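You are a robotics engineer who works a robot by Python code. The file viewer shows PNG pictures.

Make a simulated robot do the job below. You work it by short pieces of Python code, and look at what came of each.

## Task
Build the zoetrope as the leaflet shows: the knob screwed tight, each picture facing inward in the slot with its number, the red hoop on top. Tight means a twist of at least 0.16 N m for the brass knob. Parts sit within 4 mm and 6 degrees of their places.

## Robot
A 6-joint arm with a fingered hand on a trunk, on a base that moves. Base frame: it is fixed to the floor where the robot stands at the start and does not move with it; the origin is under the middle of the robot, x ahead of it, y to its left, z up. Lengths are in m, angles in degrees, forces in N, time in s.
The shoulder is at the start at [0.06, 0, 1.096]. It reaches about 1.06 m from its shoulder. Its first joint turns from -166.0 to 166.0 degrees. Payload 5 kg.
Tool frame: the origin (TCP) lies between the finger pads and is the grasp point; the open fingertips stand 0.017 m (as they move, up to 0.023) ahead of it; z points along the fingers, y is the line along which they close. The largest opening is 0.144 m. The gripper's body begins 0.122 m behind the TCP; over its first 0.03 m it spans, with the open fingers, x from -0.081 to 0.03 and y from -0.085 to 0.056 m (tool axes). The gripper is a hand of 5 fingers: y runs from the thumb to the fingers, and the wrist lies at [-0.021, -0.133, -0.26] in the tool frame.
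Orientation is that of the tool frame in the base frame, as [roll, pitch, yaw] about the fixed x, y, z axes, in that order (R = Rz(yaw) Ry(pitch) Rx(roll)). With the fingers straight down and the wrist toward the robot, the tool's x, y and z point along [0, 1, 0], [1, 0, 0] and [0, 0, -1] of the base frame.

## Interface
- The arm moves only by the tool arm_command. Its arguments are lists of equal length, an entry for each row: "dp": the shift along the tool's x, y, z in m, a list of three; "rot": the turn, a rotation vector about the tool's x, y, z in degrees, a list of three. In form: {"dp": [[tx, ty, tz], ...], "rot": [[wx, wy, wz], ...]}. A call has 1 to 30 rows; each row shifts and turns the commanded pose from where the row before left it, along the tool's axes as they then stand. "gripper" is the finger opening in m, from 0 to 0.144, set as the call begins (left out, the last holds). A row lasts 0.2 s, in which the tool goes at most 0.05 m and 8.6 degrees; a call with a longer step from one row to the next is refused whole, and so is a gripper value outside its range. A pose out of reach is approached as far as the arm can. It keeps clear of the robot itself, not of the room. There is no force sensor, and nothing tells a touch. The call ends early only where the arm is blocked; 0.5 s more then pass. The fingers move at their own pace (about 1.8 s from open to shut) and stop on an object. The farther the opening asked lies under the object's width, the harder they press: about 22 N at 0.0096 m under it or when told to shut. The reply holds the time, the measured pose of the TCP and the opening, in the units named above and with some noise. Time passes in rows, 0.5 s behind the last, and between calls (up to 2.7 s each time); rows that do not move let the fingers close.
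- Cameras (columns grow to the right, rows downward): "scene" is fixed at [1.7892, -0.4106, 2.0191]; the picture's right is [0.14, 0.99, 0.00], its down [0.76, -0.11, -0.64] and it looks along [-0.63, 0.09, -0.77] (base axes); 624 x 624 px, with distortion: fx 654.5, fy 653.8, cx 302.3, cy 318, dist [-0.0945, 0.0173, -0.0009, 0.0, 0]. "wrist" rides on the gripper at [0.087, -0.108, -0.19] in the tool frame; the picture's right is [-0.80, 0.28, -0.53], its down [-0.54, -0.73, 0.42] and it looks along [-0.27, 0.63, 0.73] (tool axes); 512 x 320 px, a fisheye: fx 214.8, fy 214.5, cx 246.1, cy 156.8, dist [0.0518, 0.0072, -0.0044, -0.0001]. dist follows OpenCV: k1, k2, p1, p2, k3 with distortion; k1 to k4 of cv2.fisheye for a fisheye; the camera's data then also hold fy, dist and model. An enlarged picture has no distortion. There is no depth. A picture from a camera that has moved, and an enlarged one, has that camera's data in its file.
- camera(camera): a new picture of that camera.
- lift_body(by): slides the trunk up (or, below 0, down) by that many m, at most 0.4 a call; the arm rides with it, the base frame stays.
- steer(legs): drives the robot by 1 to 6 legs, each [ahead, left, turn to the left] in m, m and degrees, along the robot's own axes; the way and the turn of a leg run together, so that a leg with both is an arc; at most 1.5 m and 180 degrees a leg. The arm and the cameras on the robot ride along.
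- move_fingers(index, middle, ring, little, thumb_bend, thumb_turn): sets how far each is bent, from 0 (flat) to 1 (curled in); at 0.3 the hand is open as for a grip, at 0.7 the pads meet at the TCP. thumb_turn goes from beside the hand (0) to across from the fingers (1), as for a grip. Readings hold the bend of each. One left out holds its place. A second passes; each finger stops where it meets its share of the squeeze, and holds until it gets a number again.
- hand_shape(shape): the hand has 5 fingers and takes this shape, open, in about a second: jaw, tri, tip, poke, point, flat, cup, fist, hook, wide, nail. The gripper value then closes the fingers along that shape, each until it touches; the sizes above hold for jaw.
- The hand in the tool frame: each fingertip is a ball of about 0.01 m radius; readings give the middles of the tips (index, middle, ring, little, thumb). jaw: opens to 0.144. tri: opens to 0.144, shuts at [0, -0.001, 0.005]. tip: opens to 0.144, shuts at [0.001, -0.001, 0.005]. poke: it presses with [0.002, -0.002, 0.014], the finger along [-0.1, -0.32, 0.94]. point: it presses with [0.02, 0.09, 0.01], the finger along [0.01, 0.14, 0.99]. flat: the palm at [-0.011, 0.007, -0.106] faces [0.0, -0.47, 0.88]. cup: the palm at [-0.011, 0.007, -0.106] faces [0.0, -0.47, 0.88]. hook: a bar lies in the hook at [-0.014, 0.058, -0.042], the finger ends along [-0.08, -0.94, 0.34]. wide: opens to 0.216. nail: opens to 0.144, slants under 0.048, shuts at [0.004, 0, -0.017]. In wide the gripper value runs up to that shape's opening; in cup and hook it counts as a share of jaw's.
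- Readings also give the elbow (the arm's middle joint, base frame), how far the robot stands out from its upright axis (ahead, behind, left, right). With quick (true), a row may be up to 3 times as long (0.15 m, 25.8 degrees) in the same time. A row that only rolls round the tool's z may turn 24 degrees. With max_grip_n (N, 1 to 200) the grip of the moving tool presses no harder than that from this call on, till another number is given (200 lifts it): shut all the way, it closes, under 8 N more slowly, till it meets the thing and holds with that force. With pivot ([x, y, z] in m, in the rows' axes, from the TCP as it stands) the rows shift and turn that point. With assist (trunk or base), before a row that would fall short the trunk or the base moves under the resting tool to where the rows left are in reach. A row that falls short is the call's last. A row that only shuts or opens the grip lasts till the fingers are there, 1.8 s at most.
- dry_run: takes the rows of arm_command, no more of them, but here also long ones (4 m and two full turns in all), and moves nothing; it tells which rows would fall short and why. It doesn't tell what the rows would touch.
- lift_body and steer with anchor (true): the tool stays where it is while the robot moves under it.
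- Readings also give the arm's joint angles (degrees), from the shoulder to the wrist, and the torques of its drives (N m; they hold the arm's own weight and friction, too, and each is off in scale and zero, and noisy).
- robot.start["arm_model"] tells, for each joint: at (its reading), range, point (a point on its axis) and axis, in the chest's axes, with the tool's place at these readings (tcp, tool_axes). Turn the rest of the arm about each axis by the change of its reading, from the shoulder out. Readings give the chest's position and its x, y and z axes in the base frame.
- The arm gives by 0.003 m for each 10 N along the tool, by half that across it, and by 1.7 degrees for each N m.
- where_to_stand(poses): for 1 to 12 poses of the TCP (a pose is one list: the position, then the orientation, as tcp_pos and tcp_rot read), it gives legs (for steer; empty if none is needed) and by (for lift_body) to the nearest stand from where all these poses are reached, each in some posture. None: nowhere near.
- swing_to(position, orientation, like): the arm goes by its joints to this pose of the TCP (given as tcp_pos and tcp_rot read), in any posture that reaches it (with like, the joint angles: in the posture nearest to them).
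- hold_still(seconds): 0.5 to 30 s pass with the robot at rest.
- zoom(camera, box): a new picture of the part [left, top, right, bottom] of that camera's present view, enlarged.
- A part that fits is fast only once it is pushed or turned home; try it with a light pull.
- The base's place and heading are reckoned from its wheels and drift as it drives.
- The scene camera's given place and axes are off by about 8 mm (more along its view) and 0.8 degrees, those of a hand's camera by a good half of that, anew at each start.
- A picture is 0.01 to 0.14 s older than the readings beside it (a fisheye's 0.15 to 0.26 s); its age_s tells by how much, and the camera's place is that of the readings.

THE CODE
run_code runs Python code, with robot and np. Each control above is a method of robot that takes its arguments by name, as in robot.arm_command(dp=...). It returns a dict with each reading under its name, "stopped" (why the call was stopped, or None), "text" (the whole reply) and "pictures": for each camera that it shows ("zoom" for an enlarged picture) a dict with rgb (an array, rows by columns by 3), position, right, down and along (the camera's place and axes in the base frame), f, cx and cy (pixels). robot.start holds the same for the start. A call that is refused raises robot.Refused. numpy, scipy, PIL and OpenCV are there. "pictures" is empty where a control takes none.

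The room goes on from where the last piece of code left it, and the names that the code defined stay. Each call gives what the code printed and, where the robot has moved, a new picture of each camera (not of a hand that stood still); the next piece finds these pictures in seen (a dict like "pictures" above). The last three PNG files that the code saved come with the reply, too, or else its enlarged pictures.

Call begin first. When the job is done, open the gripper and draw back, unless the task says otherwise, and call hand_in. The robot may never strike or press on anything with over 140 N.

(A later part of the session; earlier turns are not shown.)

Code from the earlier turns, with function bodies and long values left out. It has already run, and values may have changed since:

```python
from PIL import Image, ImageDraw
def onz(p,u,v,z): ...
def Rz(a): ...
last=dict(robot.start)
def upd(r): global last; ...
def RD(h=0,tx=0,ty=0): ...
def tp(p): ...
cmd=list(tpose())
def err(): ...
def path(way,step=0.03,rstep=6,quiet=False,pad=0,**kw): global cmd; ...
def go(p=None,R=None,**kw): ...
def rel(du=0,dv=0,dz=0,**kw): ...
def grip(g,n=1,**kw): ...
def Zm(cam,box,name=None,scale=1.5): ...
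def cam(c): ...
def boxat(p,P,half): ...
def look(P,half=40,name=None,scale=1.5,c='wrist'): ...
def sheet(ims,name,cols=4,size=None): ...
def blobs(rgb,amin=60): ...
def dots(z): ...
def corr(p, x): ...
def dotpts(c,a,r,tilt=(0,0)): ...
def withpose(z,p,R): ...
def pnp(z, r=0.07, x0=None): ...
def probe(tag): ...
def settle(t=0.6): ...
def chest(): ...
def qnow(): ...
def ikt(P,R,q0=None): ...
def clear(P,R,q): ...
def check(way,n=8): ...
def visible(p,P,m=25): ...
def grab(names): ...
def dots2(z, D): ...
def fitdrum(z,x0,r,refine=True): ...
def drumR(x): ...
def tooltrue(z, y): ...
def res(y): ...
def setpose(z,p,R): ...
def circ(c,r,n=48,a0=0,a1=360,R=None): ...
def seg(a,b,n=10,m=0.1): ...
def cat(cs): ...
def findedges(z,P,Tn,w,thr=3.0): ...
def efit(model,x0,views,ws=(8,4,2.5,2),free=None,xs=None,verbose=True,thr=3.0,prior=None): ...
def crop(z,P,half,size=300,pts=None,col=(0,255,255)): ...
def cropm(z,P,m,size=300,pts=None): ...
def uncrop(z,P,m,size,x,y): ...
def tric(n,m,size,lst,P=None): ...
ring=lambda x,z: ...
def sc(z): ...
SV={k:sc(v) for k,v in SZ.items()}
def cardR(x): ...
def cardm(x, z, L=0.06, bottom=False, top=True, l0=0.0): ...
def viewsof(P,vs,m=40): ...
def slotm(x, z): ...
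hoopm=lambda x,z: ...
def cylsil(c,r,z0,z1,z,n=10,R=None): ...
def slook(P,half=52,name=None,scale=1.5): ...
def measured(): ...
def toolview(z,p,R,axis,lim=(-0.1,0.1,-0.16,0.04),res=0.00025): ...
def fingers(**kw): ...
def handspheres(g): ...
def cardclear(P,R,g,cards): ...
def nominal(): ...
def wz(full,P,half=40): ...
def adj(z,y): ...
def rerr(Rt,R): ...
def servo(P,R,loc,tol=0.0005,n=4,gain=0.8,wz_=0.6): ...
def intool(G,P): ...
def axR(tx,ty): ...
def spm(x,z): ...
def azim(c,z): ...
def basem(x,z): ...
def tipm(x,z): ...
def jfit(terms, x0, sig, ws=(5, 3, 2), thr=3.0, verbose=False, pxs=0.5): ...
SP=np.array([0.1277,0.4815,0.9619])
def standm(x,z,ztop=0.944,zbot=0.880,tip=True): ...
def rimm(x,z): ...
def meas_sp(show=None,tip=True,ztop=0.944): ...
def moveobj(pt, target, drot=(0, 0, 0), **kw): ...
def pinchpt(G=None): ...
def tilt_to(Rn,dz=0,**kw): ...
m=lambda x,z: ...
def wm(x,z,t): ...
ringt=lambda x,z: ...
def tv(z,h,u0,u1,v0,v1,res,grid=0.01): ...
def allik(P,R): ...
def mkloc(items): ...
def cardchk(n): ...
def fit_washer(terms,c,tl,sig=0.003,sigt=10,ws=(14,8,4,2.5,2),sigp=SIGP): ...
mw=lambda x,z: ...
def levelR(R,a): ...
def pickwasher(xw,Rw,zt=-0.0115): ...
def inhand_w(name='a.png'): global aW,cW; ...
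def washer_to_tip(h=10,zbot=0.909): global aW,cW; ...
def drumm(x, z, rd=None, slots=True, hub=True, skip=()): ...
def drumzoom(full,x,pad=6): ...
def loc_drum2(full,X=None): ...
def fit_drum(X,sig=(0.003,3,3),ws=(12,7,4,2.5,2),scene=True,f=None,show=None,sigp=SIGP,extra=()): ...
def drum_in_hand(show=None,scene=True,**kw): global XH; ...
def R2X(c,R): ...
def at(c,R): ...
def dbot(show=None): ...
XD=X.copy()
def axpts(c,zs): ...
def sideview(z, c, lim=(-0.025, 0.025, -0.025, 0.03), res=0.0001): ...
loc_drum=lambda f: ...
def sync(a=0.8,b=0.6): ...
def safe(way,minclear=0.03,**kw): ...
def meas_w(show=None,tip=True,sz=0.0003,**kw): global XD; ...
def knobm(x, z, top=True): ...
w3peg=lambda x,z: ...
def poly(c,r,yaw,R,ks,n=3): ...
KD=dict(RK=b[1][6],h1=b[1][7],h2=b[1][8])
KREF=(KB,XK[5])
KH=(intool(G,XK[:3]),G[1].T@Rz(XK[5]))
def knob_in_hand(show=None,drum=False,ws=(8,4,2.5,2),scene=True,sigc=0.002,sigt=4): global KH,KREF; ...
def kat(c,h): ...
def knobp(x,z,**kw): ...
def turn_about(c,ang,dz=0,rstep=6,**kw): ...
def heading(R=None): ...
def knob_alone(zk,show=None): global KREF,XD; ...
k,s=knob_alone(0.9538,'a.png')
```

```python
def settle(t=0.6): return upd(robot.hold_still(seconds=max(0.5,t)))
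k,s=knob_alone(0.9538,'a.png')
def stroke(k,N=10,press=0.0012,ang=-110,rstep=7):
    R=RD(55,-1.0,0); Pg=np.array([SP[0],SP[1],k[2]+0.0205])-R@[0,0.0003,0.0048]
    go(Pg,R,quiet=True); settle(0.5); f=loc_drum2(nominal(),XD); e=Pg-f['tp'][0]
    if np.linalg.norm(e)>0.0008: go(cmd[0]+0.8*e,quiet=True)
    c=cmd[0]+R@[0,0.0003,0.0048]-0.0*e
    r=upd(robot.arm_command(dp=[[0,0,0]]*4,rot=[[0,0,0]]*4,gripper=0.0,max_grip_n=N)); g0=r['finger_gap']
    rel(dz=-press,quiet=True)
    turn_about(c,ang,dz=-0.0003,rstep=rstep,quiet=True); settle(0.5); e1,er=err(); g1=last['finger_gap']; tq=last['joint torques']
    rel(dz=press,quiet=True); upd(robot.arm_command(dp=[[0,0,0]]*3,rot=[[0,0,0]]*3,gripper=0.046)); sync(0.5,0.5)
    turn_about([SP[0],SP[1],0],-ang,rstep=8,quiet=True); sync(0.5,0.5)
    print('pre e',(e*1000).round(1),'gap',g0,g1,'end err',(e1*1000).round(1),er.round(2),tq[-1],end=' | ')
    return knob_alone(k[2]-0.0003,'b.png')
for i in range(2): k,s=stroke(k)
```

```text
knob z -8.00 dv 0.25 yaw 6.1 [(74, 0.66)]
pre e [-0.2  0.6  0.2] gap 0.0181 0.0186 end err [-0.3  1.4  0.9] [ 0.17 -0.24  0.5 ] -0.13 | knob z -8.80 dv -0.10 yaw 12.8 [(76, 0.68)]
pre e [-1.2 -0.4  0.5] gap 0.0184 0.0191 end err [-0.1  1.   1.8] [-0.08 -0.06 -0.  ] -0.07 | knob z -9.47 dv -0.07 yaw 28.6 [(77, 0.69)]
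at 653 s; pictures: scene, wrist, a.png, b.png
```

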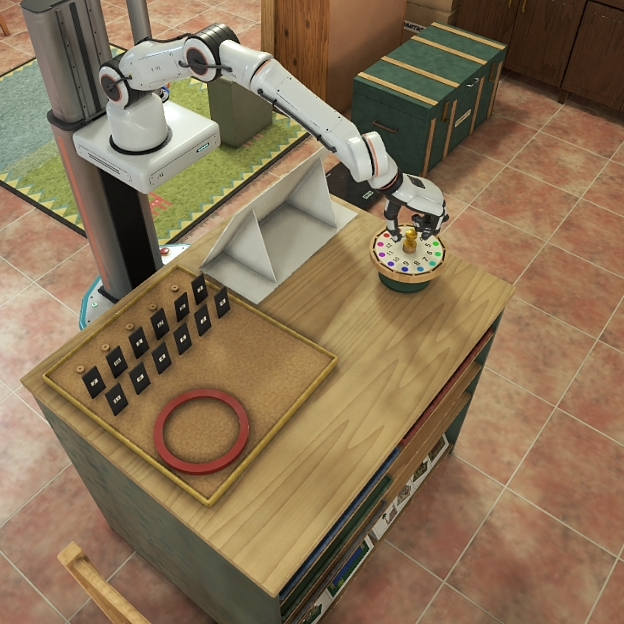

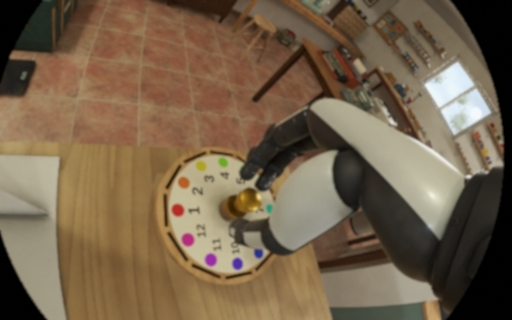

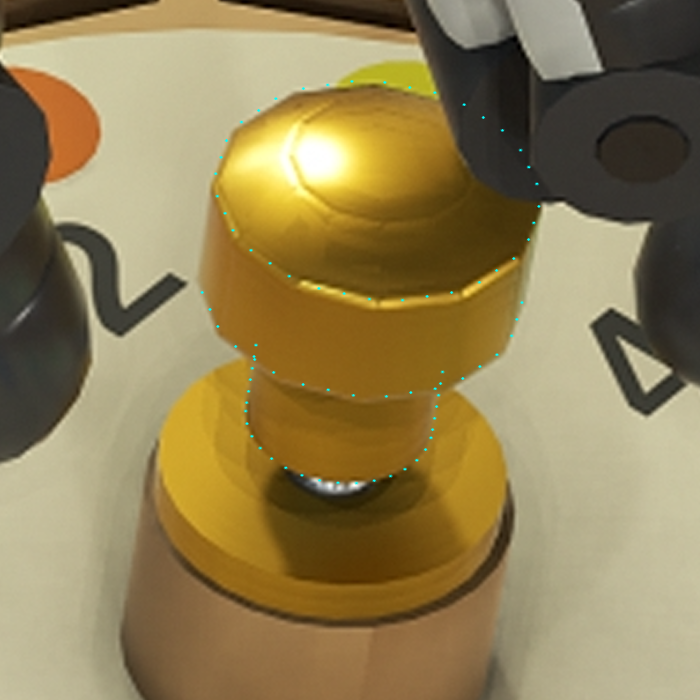

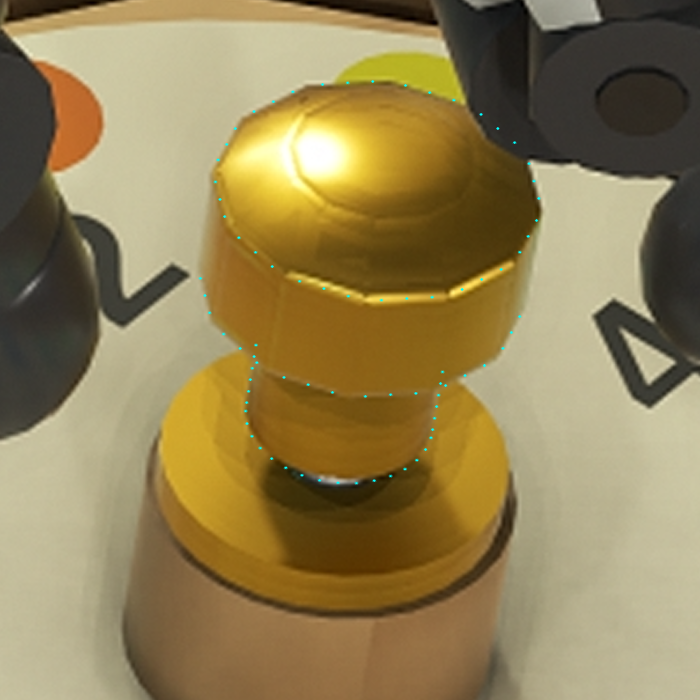

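```python
def upd_drum(ws=(12,7,4,2.5,2),quiet=False):
    global XD
    s=slook(XD[:3],52); d=dots(s)
    if len(d)>=3:
        an=[np.degrees(np.arctan2(*(onz(s,*d[k],XD[2])-XD[:3])[1::-1]))+30*k for k in d]
        an=np.degrees(np.angle(np.mean(np.exp(1j*np.radians(an))))); XD=XD.copy(); XD[3]+=(an-XD[3]+180)%360-180
    X,G,q=fit_drum(XD,sig=(0.0006,2,0.6),ws=(5,3,2)); XD=X
    if not quiet: print('drum',((X[:3]-SP)*1000).round(2),X[3:].round(2),q)
    return G
for i in range(6):
    z0=k[2]; k,s=stroke(k); upd_drum()
    if z0-k[2]<0.00035: break
```

```text
pre e [-0.7  0.6  0.5] gap 0.0199 0.0208 end err [0.8 2.  1.3] [0.11 0.2  0.1 ] 0.2 | knob z -9.69 dv -0.06 yaw 11.4 [(76, 0.71)]
drum [  0.32   0.29 -34.73] [-95.1   -0.12  -0.05] [(237, 0.96), (273, 0.86)]
at 667 s; pictures: scene, wrist, b.png
```

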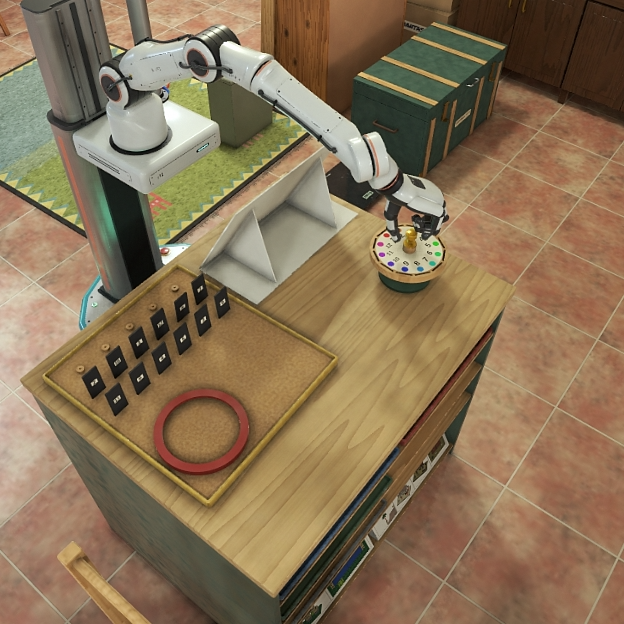

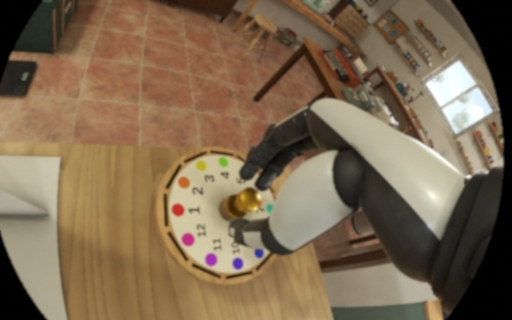

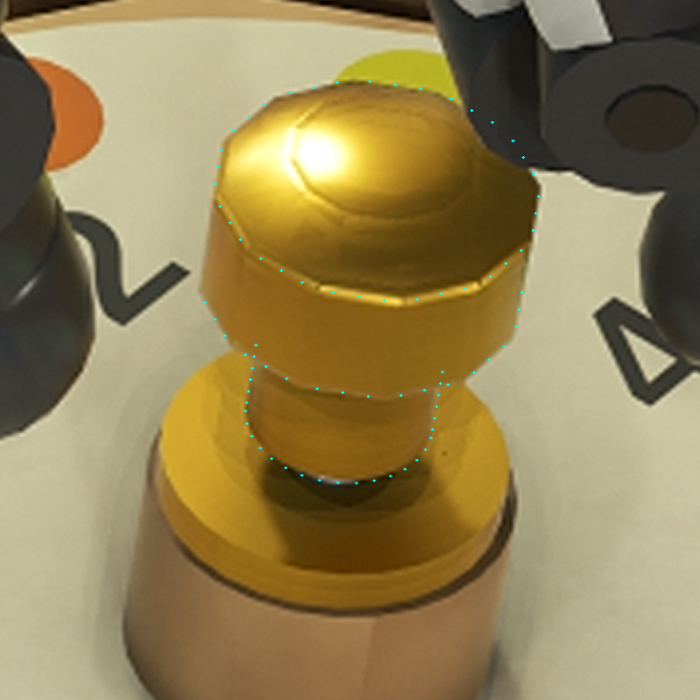

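```python
for i in range(4):
    z0,y0=k[2],k[5]; k,s=stroke(k); upd_drum(); print('   turned (mod 30, about 110):',round(110+((y0-k[5]-110+15)%30-15),1),'sank',round((z0-k[2])*1000,2))
    if k[2]<SP[2]-0.0116: break
```

```text
pre e [-0.3 -0.4  0.8] gap 0.0227 0.0197 end err [0.4 0.8 0.1] [ 0.08  0.06 -0.  ] 0.16 | knob z -10.10 dv -0.06 yaw 24.5 [(76, 0.63)]
drum [  0.6    0.44 -34.53] [-95.09  -0.13  -0.11] [(245, 0.98), (271, 0.87)]
   turned (mod 30, about 110): 106.9 sank 0.42
pre e [-1.  -0.7  0.2] gap 0.0191 0.0193 end err [1.7 1.8 1.4] [-0.2   0.11  0.2 ] 0.05 | knob z -9.89 dv -0.17 yaw 6.6 [(73, 0.68)]
drum [  0.66   0.45 -34.43] [-95.08  -0.16  -0.09] [(238, 0.95), (274, 0.87)]
   turned (mod 30, about 110): 107.9 sank -0.21
pre e [-1.1 -0.3 -0.1] gap 0.0201 0.0177 end err [2.1 1.  0.9] [ 0.11 -0.16 -0.  ] -0.11 | knob z -10.35 dv -0.14 yaw 17.0 [(76, 0.63)]
drum [  0.71   0.44 -34.41] [-95.06  -0.12  -0.08] [(245, 0.96), (275, 0.86)]
   turned (mod 30, about 110): 109.6 sank 0.46
pre e [-1.  -0.1 -0.6] gap 0.0178 0.0168 end err [0.6 1.7 1.1] [ 0.17 -0.25 -0.  ] -0.12 | knob z -10.99 dv -0.20 yaw 26.6 [(78, 0.62)]
drum [  0.63   0.38 -34.49] [-95.12  -0.12  -0.05] [(238, 0.97), (272, 0.85)]
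   turned (mod 30, about 110): 110.4 sank 0.64
at 726 s; pictures: scene, wrist, b.png
```

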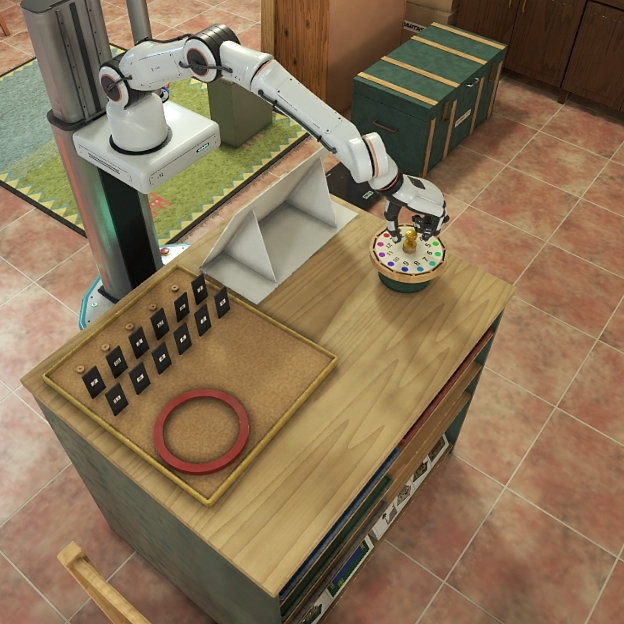

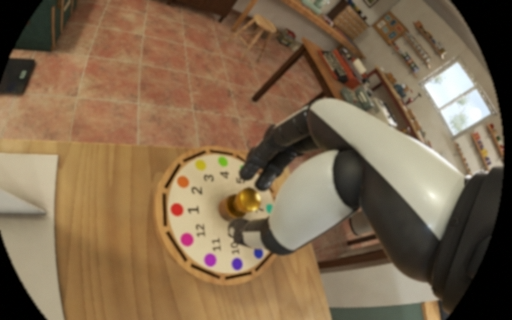

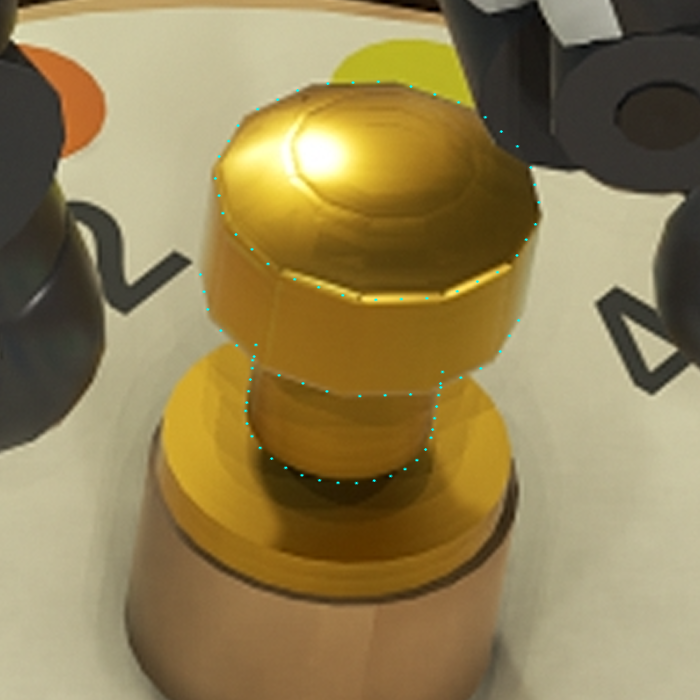

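```python
for i in range(5):
    z0,y0,d0_=k[2],k[5],XD[3]; k,s=stroke(k); upd_drum(); tn=110+((y0-k[5]-110+15)%30-15); print('   turned (mod 30, about 110):',round(tn,1),'sank',round((z0-k[2])*1000,2))
    if abs(tn-109)>5 or abs(XD[3]-d0_)>2: break
```

```text
pre e [-0.4  0.2  0. ] gap 0.0189 0.018 end err [0.4 1.5 1.4] [0.05 0.28 0.  ] -0.08 | knob z -10.85 dv -0.29 yaw 5.7 [(74, 0.64)]
drum [  0.77   0.41 -34.35] [-95.12  -0.11  -0.08] [(237, 0.97), (268, 0.84)]
   turned (mod 30, about 110): 110.9 sank -0.14
pre e [ 0.1  0.1 -0.3] gap 0.0188 0.0213 end err [-0.5  0.9  0.7] [-0.06  0.08 -0.  ] -0.06 | knob z -11.70 dv -0.89 yaw 12.8 [(77, 0.68)]
drum [  1.2    0.04 -34.41] [-95.32  -0.1   -0.04] [(238, 0.98), (274, 0.84)]
   turned (mod 30, about 110): 112.8 sank 0.84
pre e [-0.2 -0.1  0.2] gap 0.019 0.019 end err [0.4 0.4 0.9] [ 0.3   0.09 -0.  ] -0.11 | knob z -12.09 dv -0.92 yaw 26.8 [(70, 0.7)]
drum [  1.55   0.14 -34.15] [-95.26  -0.14  -0.09] [(238, 0.97), (271, 0.85)]
   turned (mod 30, about 110): 106.0 sank 0.4
pre e [-1.6 -0.4  0.8] gap 0.0207 0.0207 end err [1.7 0.4 0.4] [ 0.14 -0.02  0.3 ] -0.07 | knob z -12.38 dv -0.89 yaw 6.2 [(72, 0.68)]
drum [  1.63   0.14 -34.05] [-95.26  -0.12  -0.1 ] [(238, 0.98), (275, 0.82)]
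   turned (mod 30, about 110): 110.6 sank 0.28
pre e [-0.4 -0.4  0.4] gap 0.0168 0.0183 end err [ 1.6  1.6 -0.2] [ 0.02  0.14 -0.1 ] 0.11 | knob z -12.70 dv -0.87 yaw 24.3 [(75, 0.67)]
drum [  1.4    0.03 -34.3 ] [-95.28  -0.15  -0.08] [(240, 0.97), (274, 0.83)]
   turned (mod 30, about 110): 101.9 sank 0.32
at 796 s; pictures: scene, wrist, b.png
```

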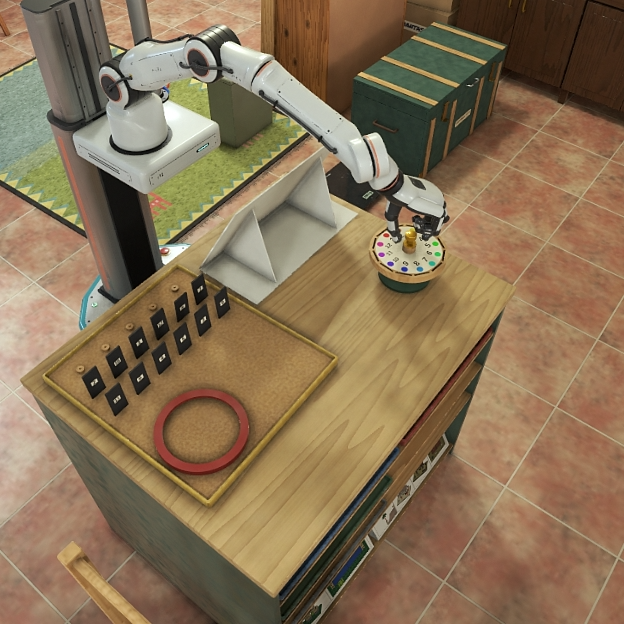

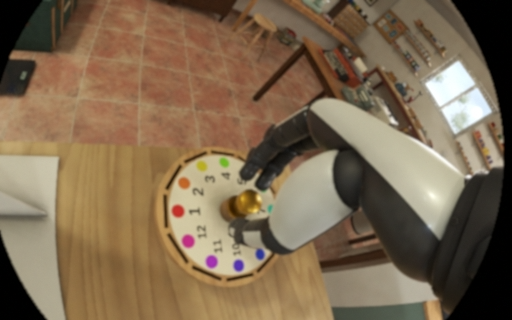

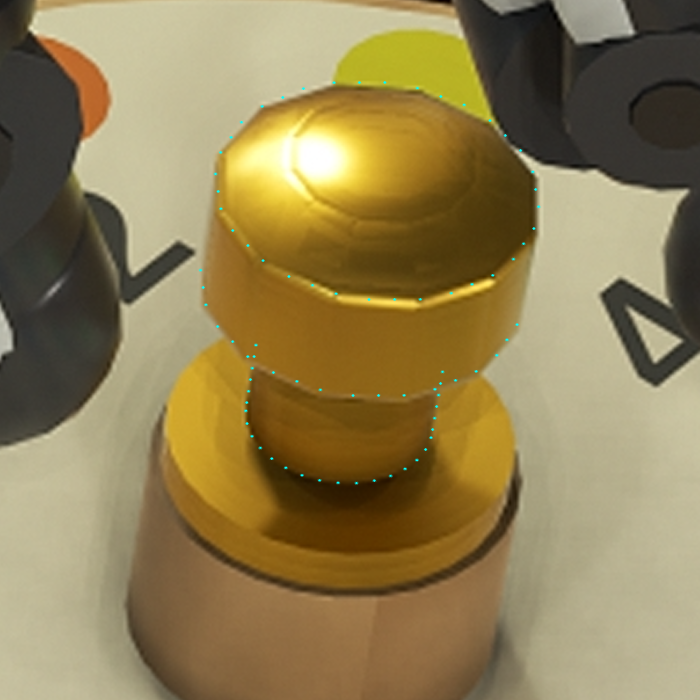

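```python
def rimfit(s):
    az=azim(SP,s); m=lambda x,z:circ([x[0],x[1],0.8495],0.0657,60,az-80,az+80)
    return efit(m,[SP[0],SP[1]],[s],ws=(6,3,2),verbose=False)
R0_=rimfit(SV['c']); SP0=np.array([0.1277,0.4815,0.9619])
def upd_stand():
    global SP
    s=slook([SP[0],SP[1],0.86],40); r=rimfit(s); SP=SP0+np.r_[r-R0_,0]; print('stand moved mm',((SP-SP0)*1000).round(2)); return s
s=upd_stand(); k,s=knob_alone(k[2]+0.0008,'b.png'); upd_drum()
Image.fromarray(slook([SP[0],SP[1],0.9],52)['rgb']).save('a.png')
```

```text
stand moved mm [ 1.03 -0.42  0.  ]
knob z -11.61 dv 0.04 yaw 17.6 [(74, 0.68)]
drum [  0.29   0.41 -34.38] [-95.28  -0.15  -0.08] [(242, 0.95), (275, 0.84)]
at 796 s; pictures: scene, wrist, b.png, a.png
```

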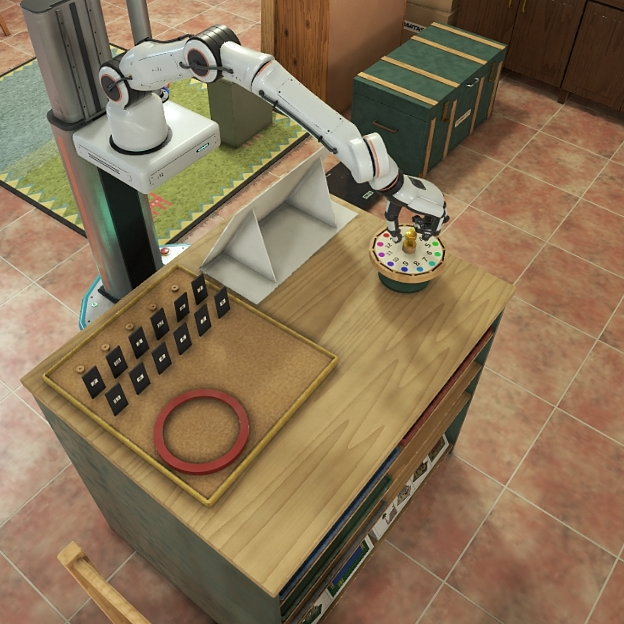

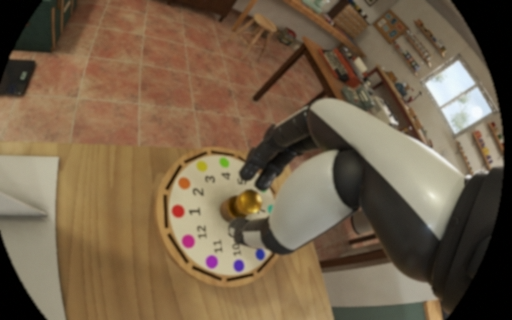

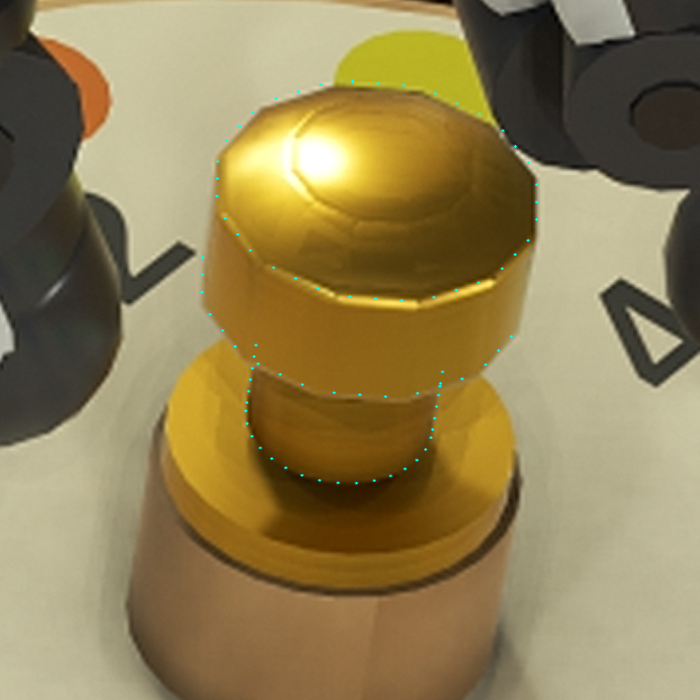

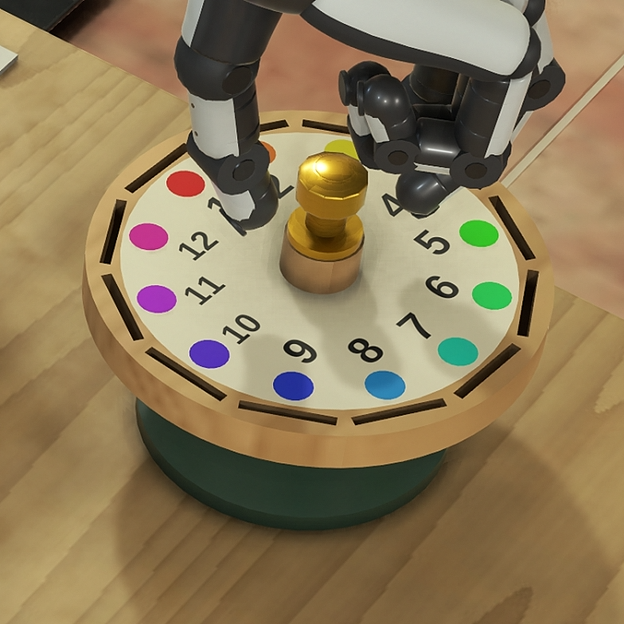

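```python
def cycle(**kw):
    global k
    z0,y0,d0_=k[2],k[5],XD[3]; k,s=stroke(k,**kw); upd_stand(); k,s=knob_alone(k[2],'b.png'); upd_drum(); A=-kw.get('ang',-110)
    tn=A+((y0-k[5]-A+15)%30-15); print('   turned (mod 30, about %d):'%A,round(tn,1),'sank',round((z0-k[2])*1000,2),'drum turned',round(XD[3]-d0_,1)); return tn,XD[3]-d0_
for i in range(5):
    tn,dd=cycle()
    if abs(tn-109)>5 or abs(dd)>2: break
```

```text
pre e [-0.6 -0.3  1.4] gap 0.0192 0.0172 end err [-1.4  1.  -1.2] [-0.17  0.25  0.1 ] -0.05 | knob z -12.27 dv -0.52 yaw 27.9 [(72, 0.64)]
stand moved mm [ 1.51 -0.89  0.  ]
knob z -11.83 dv 0.18 yaw 24.6 [(72, 0.69)]
drum [  0.2    0.46 -34.61] [-95.8   -0.13  -0.07] [(234, 0.97), (267, 0.89)]
   turned (mod 30, about 110): 112.9 sank 0.22 drum turned -0.5
pre e [-1.5 -0.8  0.8] gap 0.0195 0.0191 end err [-0.1  2.1 -0.4] [0.02 0.14 0.1 ] 0.1 | knob z -11.83 dv 0.13 yaw 17.3 [(73, 0.66)]
stand moved mm [ 1.53 -0.89  0.  ]
knob z -11.80 dv 0.14 yaw 17.2 [(74, 0.69)]
drum [  0.55   0.67 -34.24] [-95.88  -0.09  -0.09] [(241, 0.95), (273, 0.83)]
   turned (mod 30, about 110): 97.5 sank -0.03 drum turned -0.1
at 827 s; pictures: scene, wrist, b.png
```

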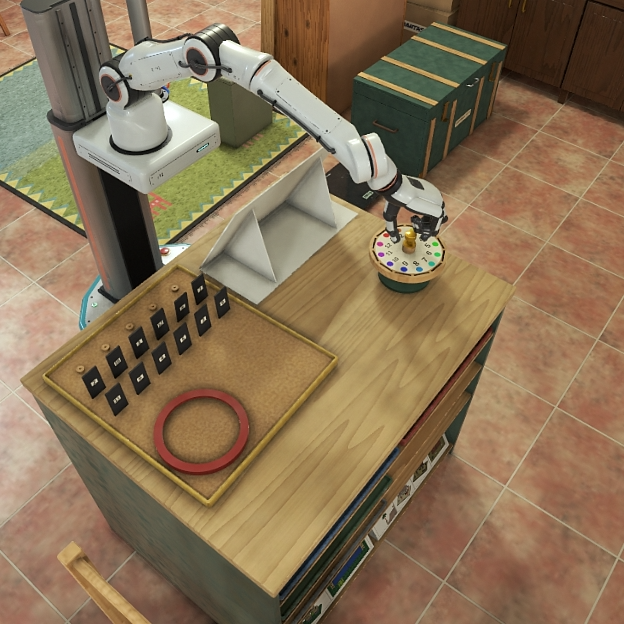

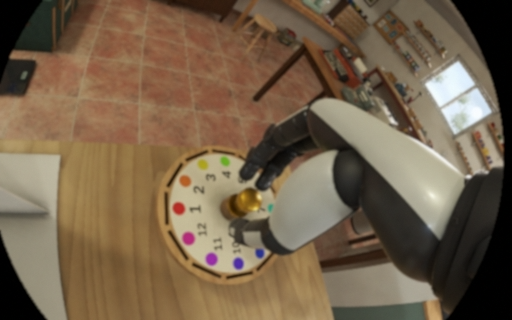

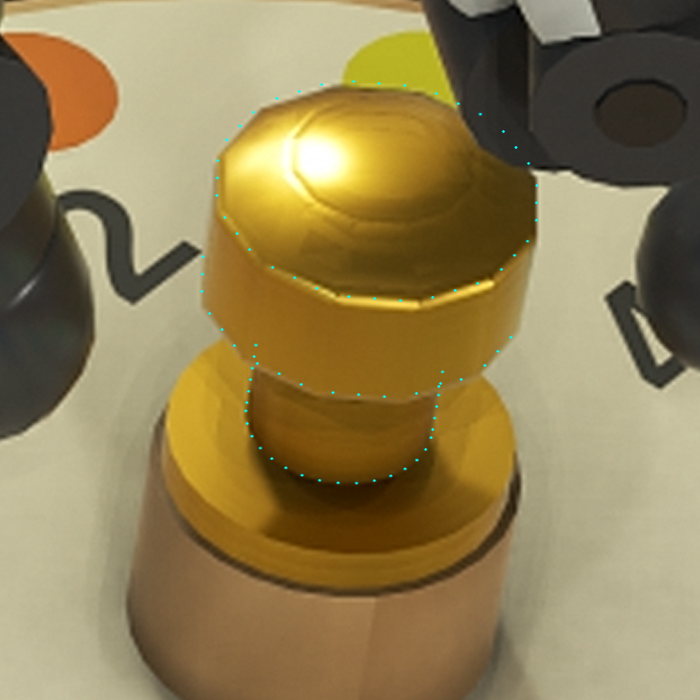

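```python
def kimg():
    settle(0.5); c=np.array([SP[0],SP[1],0.972]); s=slook(c,26); return cropm(s,c,0.02,480)
ims=[kimg()]
k,s=stroke(k,ang=-15,rstep=3); ims.append(kimg()); upd_drum()
k,s=stroke(k,ang=-15,rstep=3); ims.append(kimg()); upd_drum()
sheet(ims,'a.png',3)
```

```text
pre e [-0.6  0.   0.1] gap 0.0188 0.0198 end err [-0.4 -0.4  0.4] [-0.14  0.01  0.6 ] 0.01 | knob z -11.85 dv 0.13 yaw 17.3 [(72, 0.67)]
drum [  0.44   0.61 -34.36] [-95.85  -0.14  -0.09] [(240, 0.94), (276, 0.84)]
pre e [-0.3 -0.5 -0.3] gap 0.0193 0.0201 end err [-0.8  0.4  0.8] [-0.27  0.16  0.4 ] 0.11 | knob z -11.89 dv 0.11 yaw 17.0 [(74, 0.62)]
drum [  0.44   0.59 -34.39] [-95.85  -0.14  -0.1 ] [(239, 0.97), (275, 0.86)]
at 847 s; pictures: scene, wrist, b.png, a.png
```

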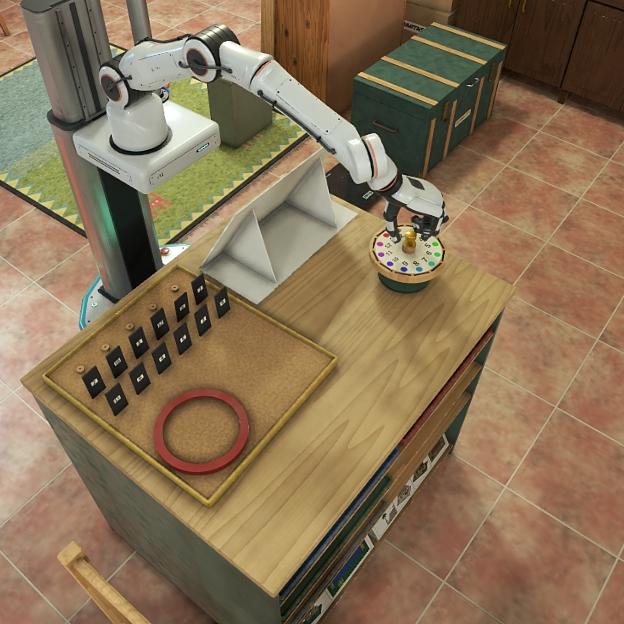

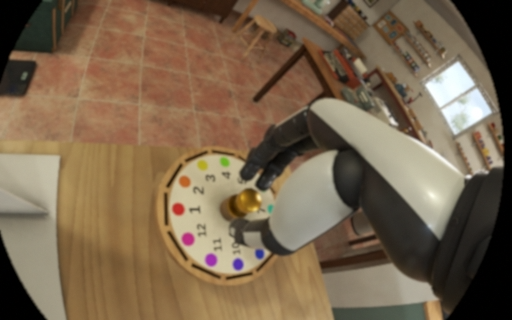

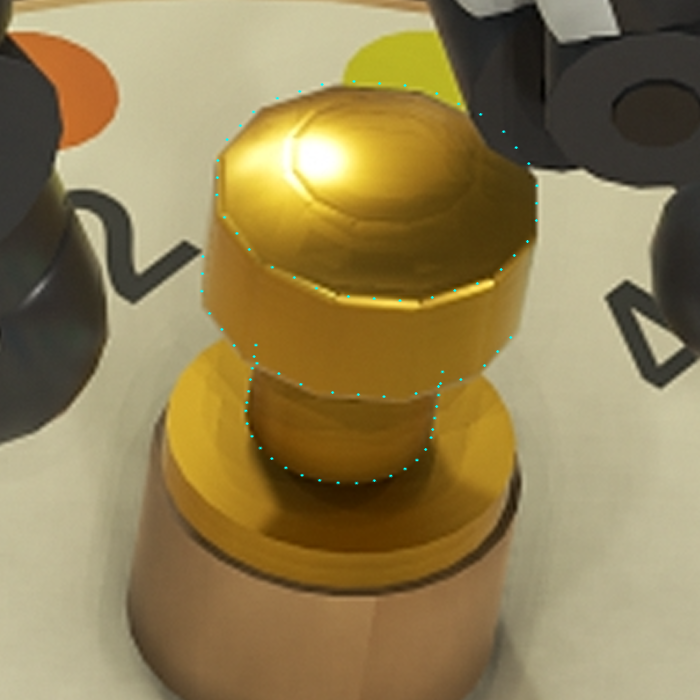

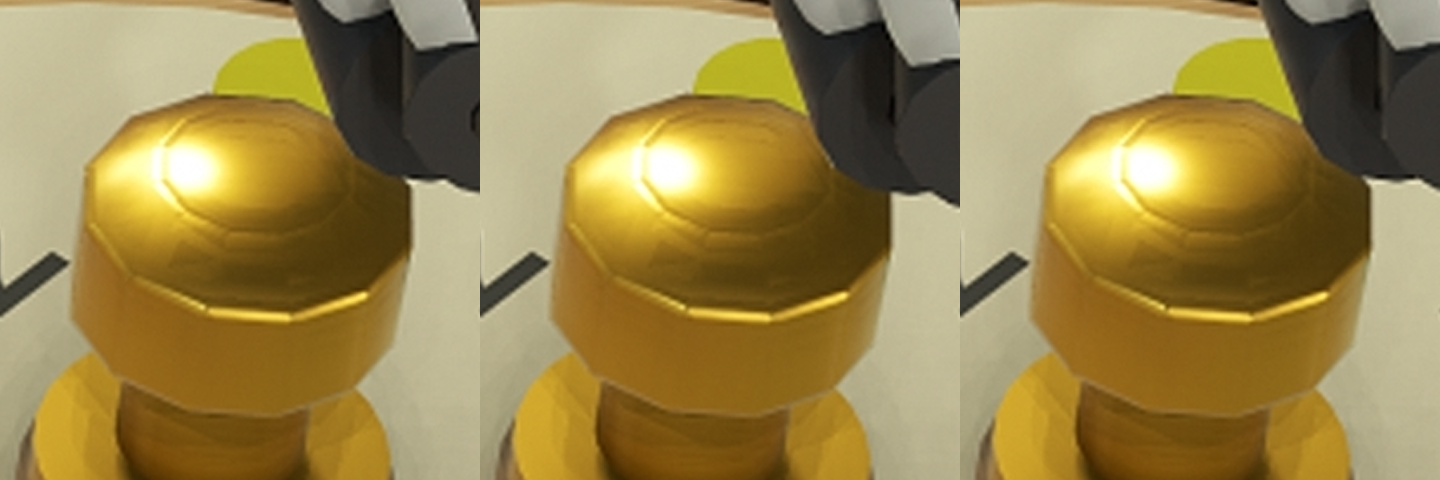

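```python
def tq(n=10):
    return np.mean([settle(0.5)['joint torques'] for i in range(n)],0)
def gauge(tag):
    settle(0.5); G=upd_drum(quiet=True); t=tq(8)
    print(tag,'h cmd %.1f'%heading(),'rot err',rerr(cmd[1],G[1]).round(2),'pos err',((G[0]-cmd[0])*1000).round(1),'drum yaw %.2f'%XD[3],'tq',t[4:].round(2),'gap',last['finger_gap'],last['fingertips'][0],last['fingertips'][4])
R=RD(55,-1.0,0); Pg=np.array([SP[0],SP[1],k[2]+0.0205])-R@[0,0.0003,0.0048]
go(Pg,R,quiet=True); f=servo(Pg,R,lambda f:loc_drum2(f,XD),n=3); c=cmd[0]+R@[0,0.0003,0.0048]
# free reference: same turn without touching
for i in range(3): turn_about(c,-10,rstep=2.5,quiet=True); gauge('free')
turn_about(c,30,quiet=True)
grip(0.0,5,max_grip_n=200); rel(dz=-0.002,quiet=True); gauge('grip'); ims=[kimg()]
for i in range(3): turn_about(c,-10,rstep=2.5,quiet=True); gauge('load')
rel(dz=0.002,quiet=True); grip(0.046,4); turn_about(c,30,quiet=True); ims.append(kimg()); upd_stand(); k,s=knob_alone(k[2]); upd_drum(); sheet(ims,'a.png',2)
```

```text
servo e [-0.03 -0.73  0.43] [-0.16  0.06 -0.27]
  servo e [0.12 0.39 0.75] [-0.17 -0.02 -0.3 ]
  servo e [ 1.44 -0.19 -0.07] [-0.17  0.01 -0.29]
free h cmd 45.0 rot err [ 0.02  0.15 -0.09] pos err [-0.9  0.8 -1.1] drum yaw -95.86 tq [ 1.35 -0.35  0.1 ] gap 0.0472 [0.0118, 0.033, 0.0041] [-0.0003, -0.0343, 0.0042]
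free h cmd 35.0 rot err [-0.09  0.   -0.24] pos err [-0.5  0.6  0.2] drum yaw -95.89 tq [ 0.99 -0.81  0.1 ] gap 0.0472 [0.0118, 0.033, 0.0041] [-0.0003, -0.0343, 0.0042]
free h cmd 25.0 rot err [-0.37  0.23 -0.12] pos err [-0.1  1.1 -0.4] drum yaw -95.87 tq [ 0.64 -1.29  0.11] gap 0.0472 [0.0118, 0.033, 0.0041] [-0.0003, -0.0343, 0.0042]
gap 0.0189 tips [0.0115, 0.018, 0.0046] [-0.0117, 0.0174, 0.0048] [0.0, -0.0224, 0.0036] err [ 0.1  1.2 -1.6]
grip h cmd 55.0 rot err [-0.2   0.09 -0.1 ] pos err [0.4 1.  0.5] drum yaw -95.82 tq [ 1.72 -0.36  0.06] gap 0.0189 [0.0115, 0.018, 0.0046] [0.0, -0.0224, 0.0036]
load h cmd 45.0 rot err [-0.28  0.1   0.19] pos err [-0.2  0.4  0.4] drum yaw -95.85 tq [ 1.59 -0.62  0.22] gap 0.0188 [0.0118, 0.0175, 0.0047] [-0.001, -0.0211, 0.0042]
load h cmd 35.0 rot err [-0.3   0.26  0.38] pos err [-0.3  1.  -0. ] drum yaw -96.60 tq [ 1.29 -1.    0.3 ] gap 0.0176 [0.0123, 0.0161, 0.0045] [0.0003, -0.021, 0.0034]
load h cmd 25.0 rot err [-0.19 -0.07  0.55] pos err [-1.9  0.8 -0.2] drum yaw -96.79 tq [ 0.8  -1.74  0.35] gap 0.0182 [0.0129, 0.0148, 0.0054] [0.0001, -0.0208, 0.0042]
gap 0.0474 tips [0.0131, 0.0333, 0.0048] [-0.0113, 0.0329, 0.0058] [0.0006, -0.0342, 0.0039] err [-2.   1.1 -1.9]
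stand moved mm [0.33 0.67 0.  ]
knob z -11.81 dv 0.15 yaw 8.7 [(73, 0.71)]
drum [  0.15   0.4  -34.72] [-97.94  -0.07  -0.08] [(234, 0.97), (271, 0.87)]
at 899 s; pictures: scene, wrist, a.png
```

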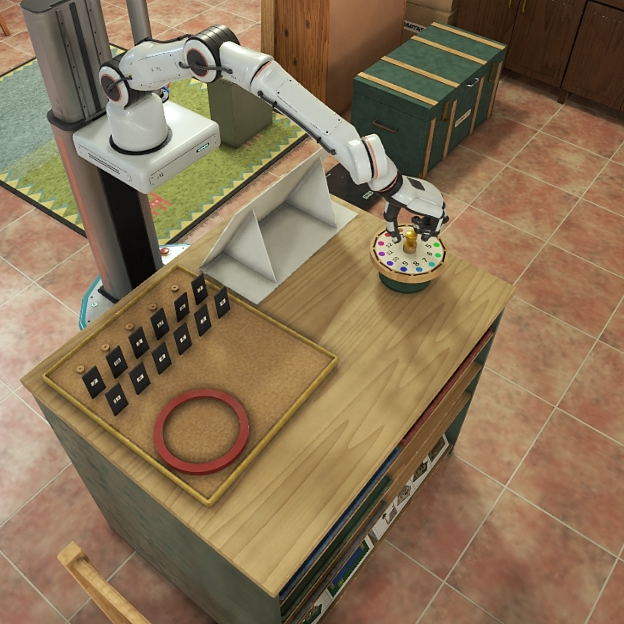

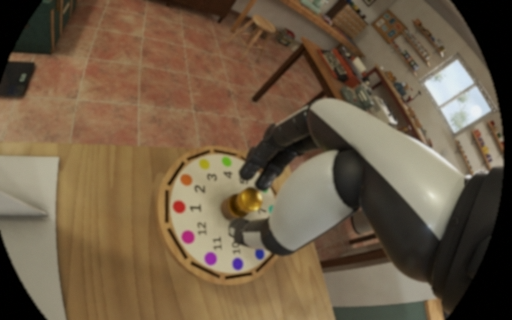

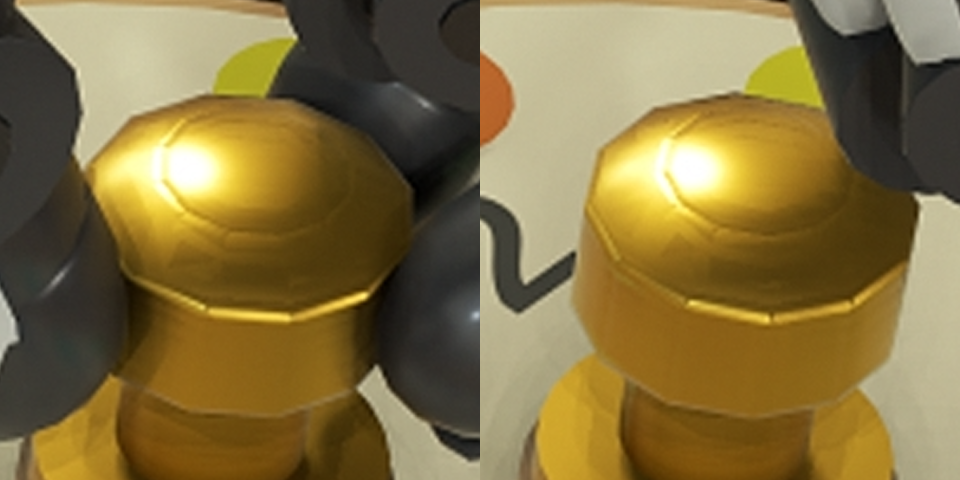

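```python
def spin_hub(ang):
    h0=10-ang/2; R=RD(h0,-1.0,0); Pg=np.array([XD[0],XD[1],XD[2]+0.0155])-R@[0,0.0006,0.0048]
    grip(0.056,2); turn_about(SP,h0-heading(),rstep=8,quiet=True)
    go(Pg,R,step=0.006,quiet=True); servo(Pg,R,lambda f:loc_drum2(f,XD),tol=0.0009,n=2); c=cmd[0]+R@[0,0.0006,0.0048]
    grip(0.0,6,max_grip_n=5); turn_about(c,ang,rstep=5); print(last['finger_gap'],last['joint torques']); settle(0.5); grip(0.056,4); upd_stand(); upd_drum()
spin_hub(-82)
```

```text
gap 0.0552 tips [0.0126, 0.0379, 0.0047] [-0.0118, 0.0384, 0.0057] [0.0, -0.0398, 0.003] err [-0.5 -0.6 -1.8]
  servo e [ 0.35 -0.88 -0.34] [-0.28  0.29 -0.13]
  servo e [0.4  0.15 0.82] [-0.29  0.28 -0.13]
gap 0.0245 tips [0.0125, 0.0197, 0.005] [-0.0119, 0.0207, 0.0065] [-0.0001, -0.025, 0.0035] err [-2.   0.3 -0.6]
at [0.1257 0.4836 0.9468] err mm [-2.4  2.3 -0.4] deg [-0.12  0.19 -0.2 ] gap 0.0226
0.0226 [-1.7, -31.79, -0.1, -12.23, -0.87, -1.44, 0.21]
gap 0.0557 tips [0.0128, 0.0378, 0.0062] [-0.012, 0.0376, 0.0049] [0.0001, -0.0398, 0.004] err [-1.5  1.7 -0.8]
stand moved mm [0.44 0.85 0.  ]
drum [  0.2    0.15 -34.24] [-168.04   -0.13   -0.09] [(211, 0.98), (239, 0.84)]
at 913 s; pictures: scene, wrist, 1676_zoom.png, 1678_zoom.png, 1679_zoom.png
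```

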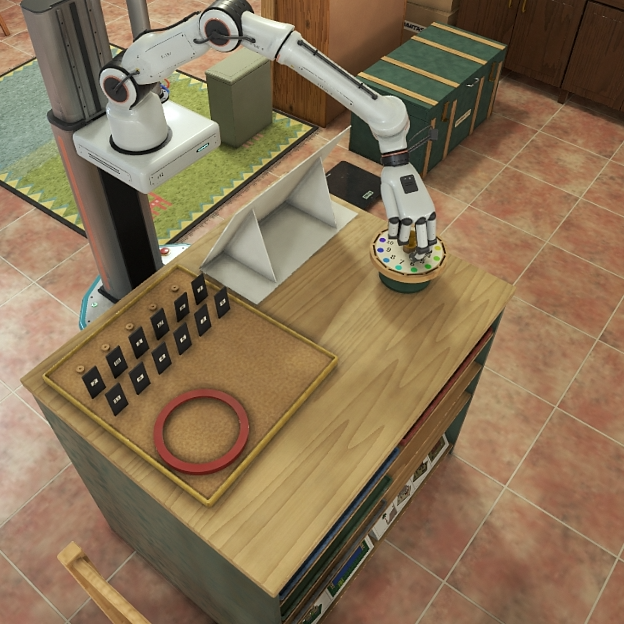

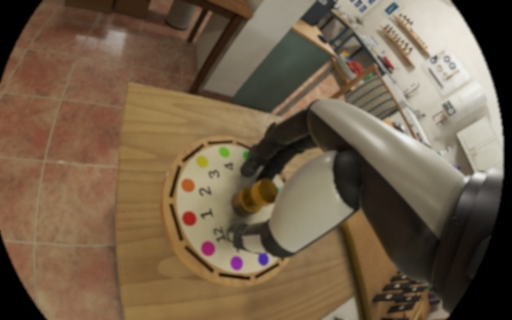

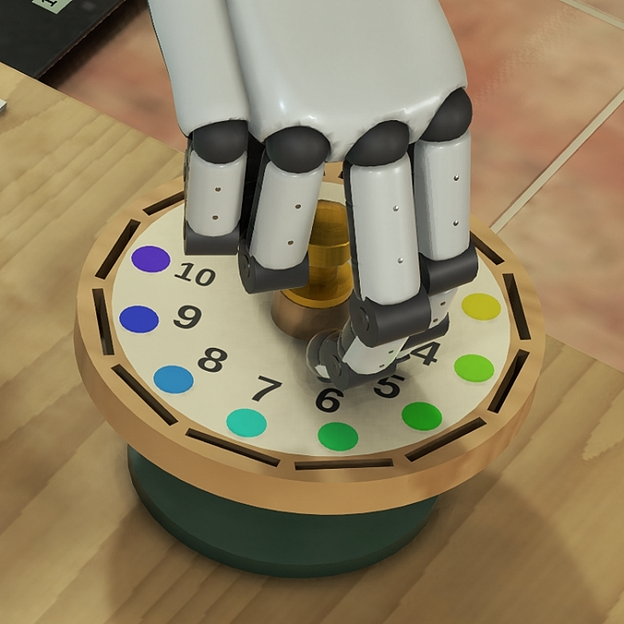

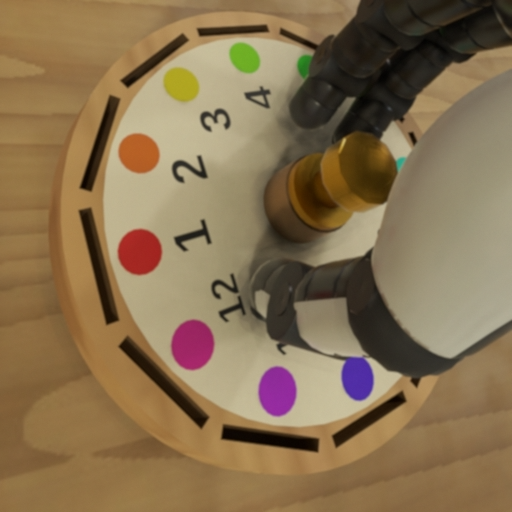

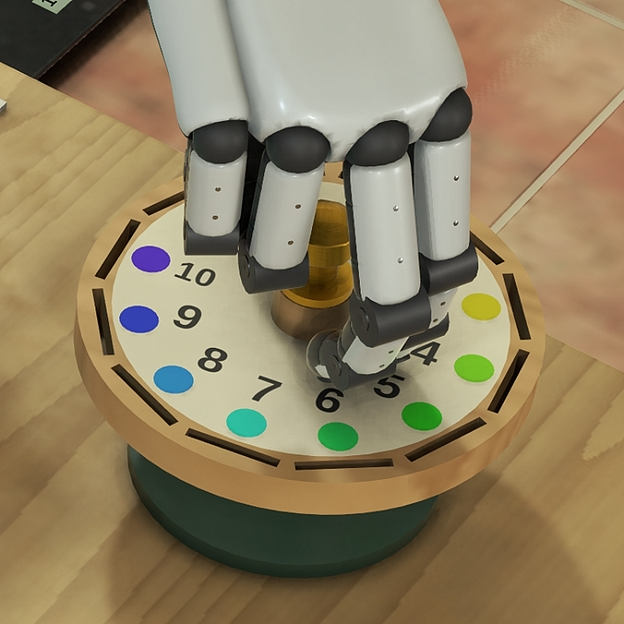

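```python
spin_hub(-100)
rel(dz=0.075,step=0.01,quiet=True); turn_about(SP,45-heading(),rstep=8,quiet=True); sync(); k,s=knob_alone(k[2],'a.png'); upd_drum()
```

```text
gap 0.0557 tips [0.0128, 0.0378, 0.0062] [-0.012, 0.0376, 0.0049] [0.0001, -0.0398, 0.004] err [-1.6  1.6 -0.8]
  servo e [ 1.93 -1.24  0.64] [-0.1   0.19 -0.44]
  servo e [-0.2  -0.75 -0.11] [-0.1   0.18 -0.46]
gap 0.0221 tips [0.0133, 0.02, 0.0063] [-0.0119, 0.0196, 0.0064] [0.0003, -0.0242, 0.0037] err [-1.   1.3 -0.7]
at [0.1265 0.4817 0.9487] err mm [-3.   0.7  0.2] deg [ 0.19  0.23 -0.3 ] gap 0.0225
0.0225 [-1.84, -32.05, -0.09, -11.97, -1.32, -0.92, 0.08]
gap 0.0544 tips [0.0121, 0.0383, 0.0063] [-0.0127, 0.0376, 0.0064] [0.0003, -0.0386, 0.0051] err [-3.5 -0.3  0.3]
stand moved mm [0.44 0.82 0.  ]
drum [ -0.03  -0.15 -34.47] [-264.11   -0.17   -0.04] [(223, 0.96), (257, 0.86)]
knob z -12.23 dv 0.10 yaw 9.3 [(77, 0.7)]
drum [ -0.04  -0.17 -34.56] [-264.14   -0.13   -0.1 ] [(283, 0.99), (309, 0.9)]
at 933 s; pictures: scene, wrist, a.png
```

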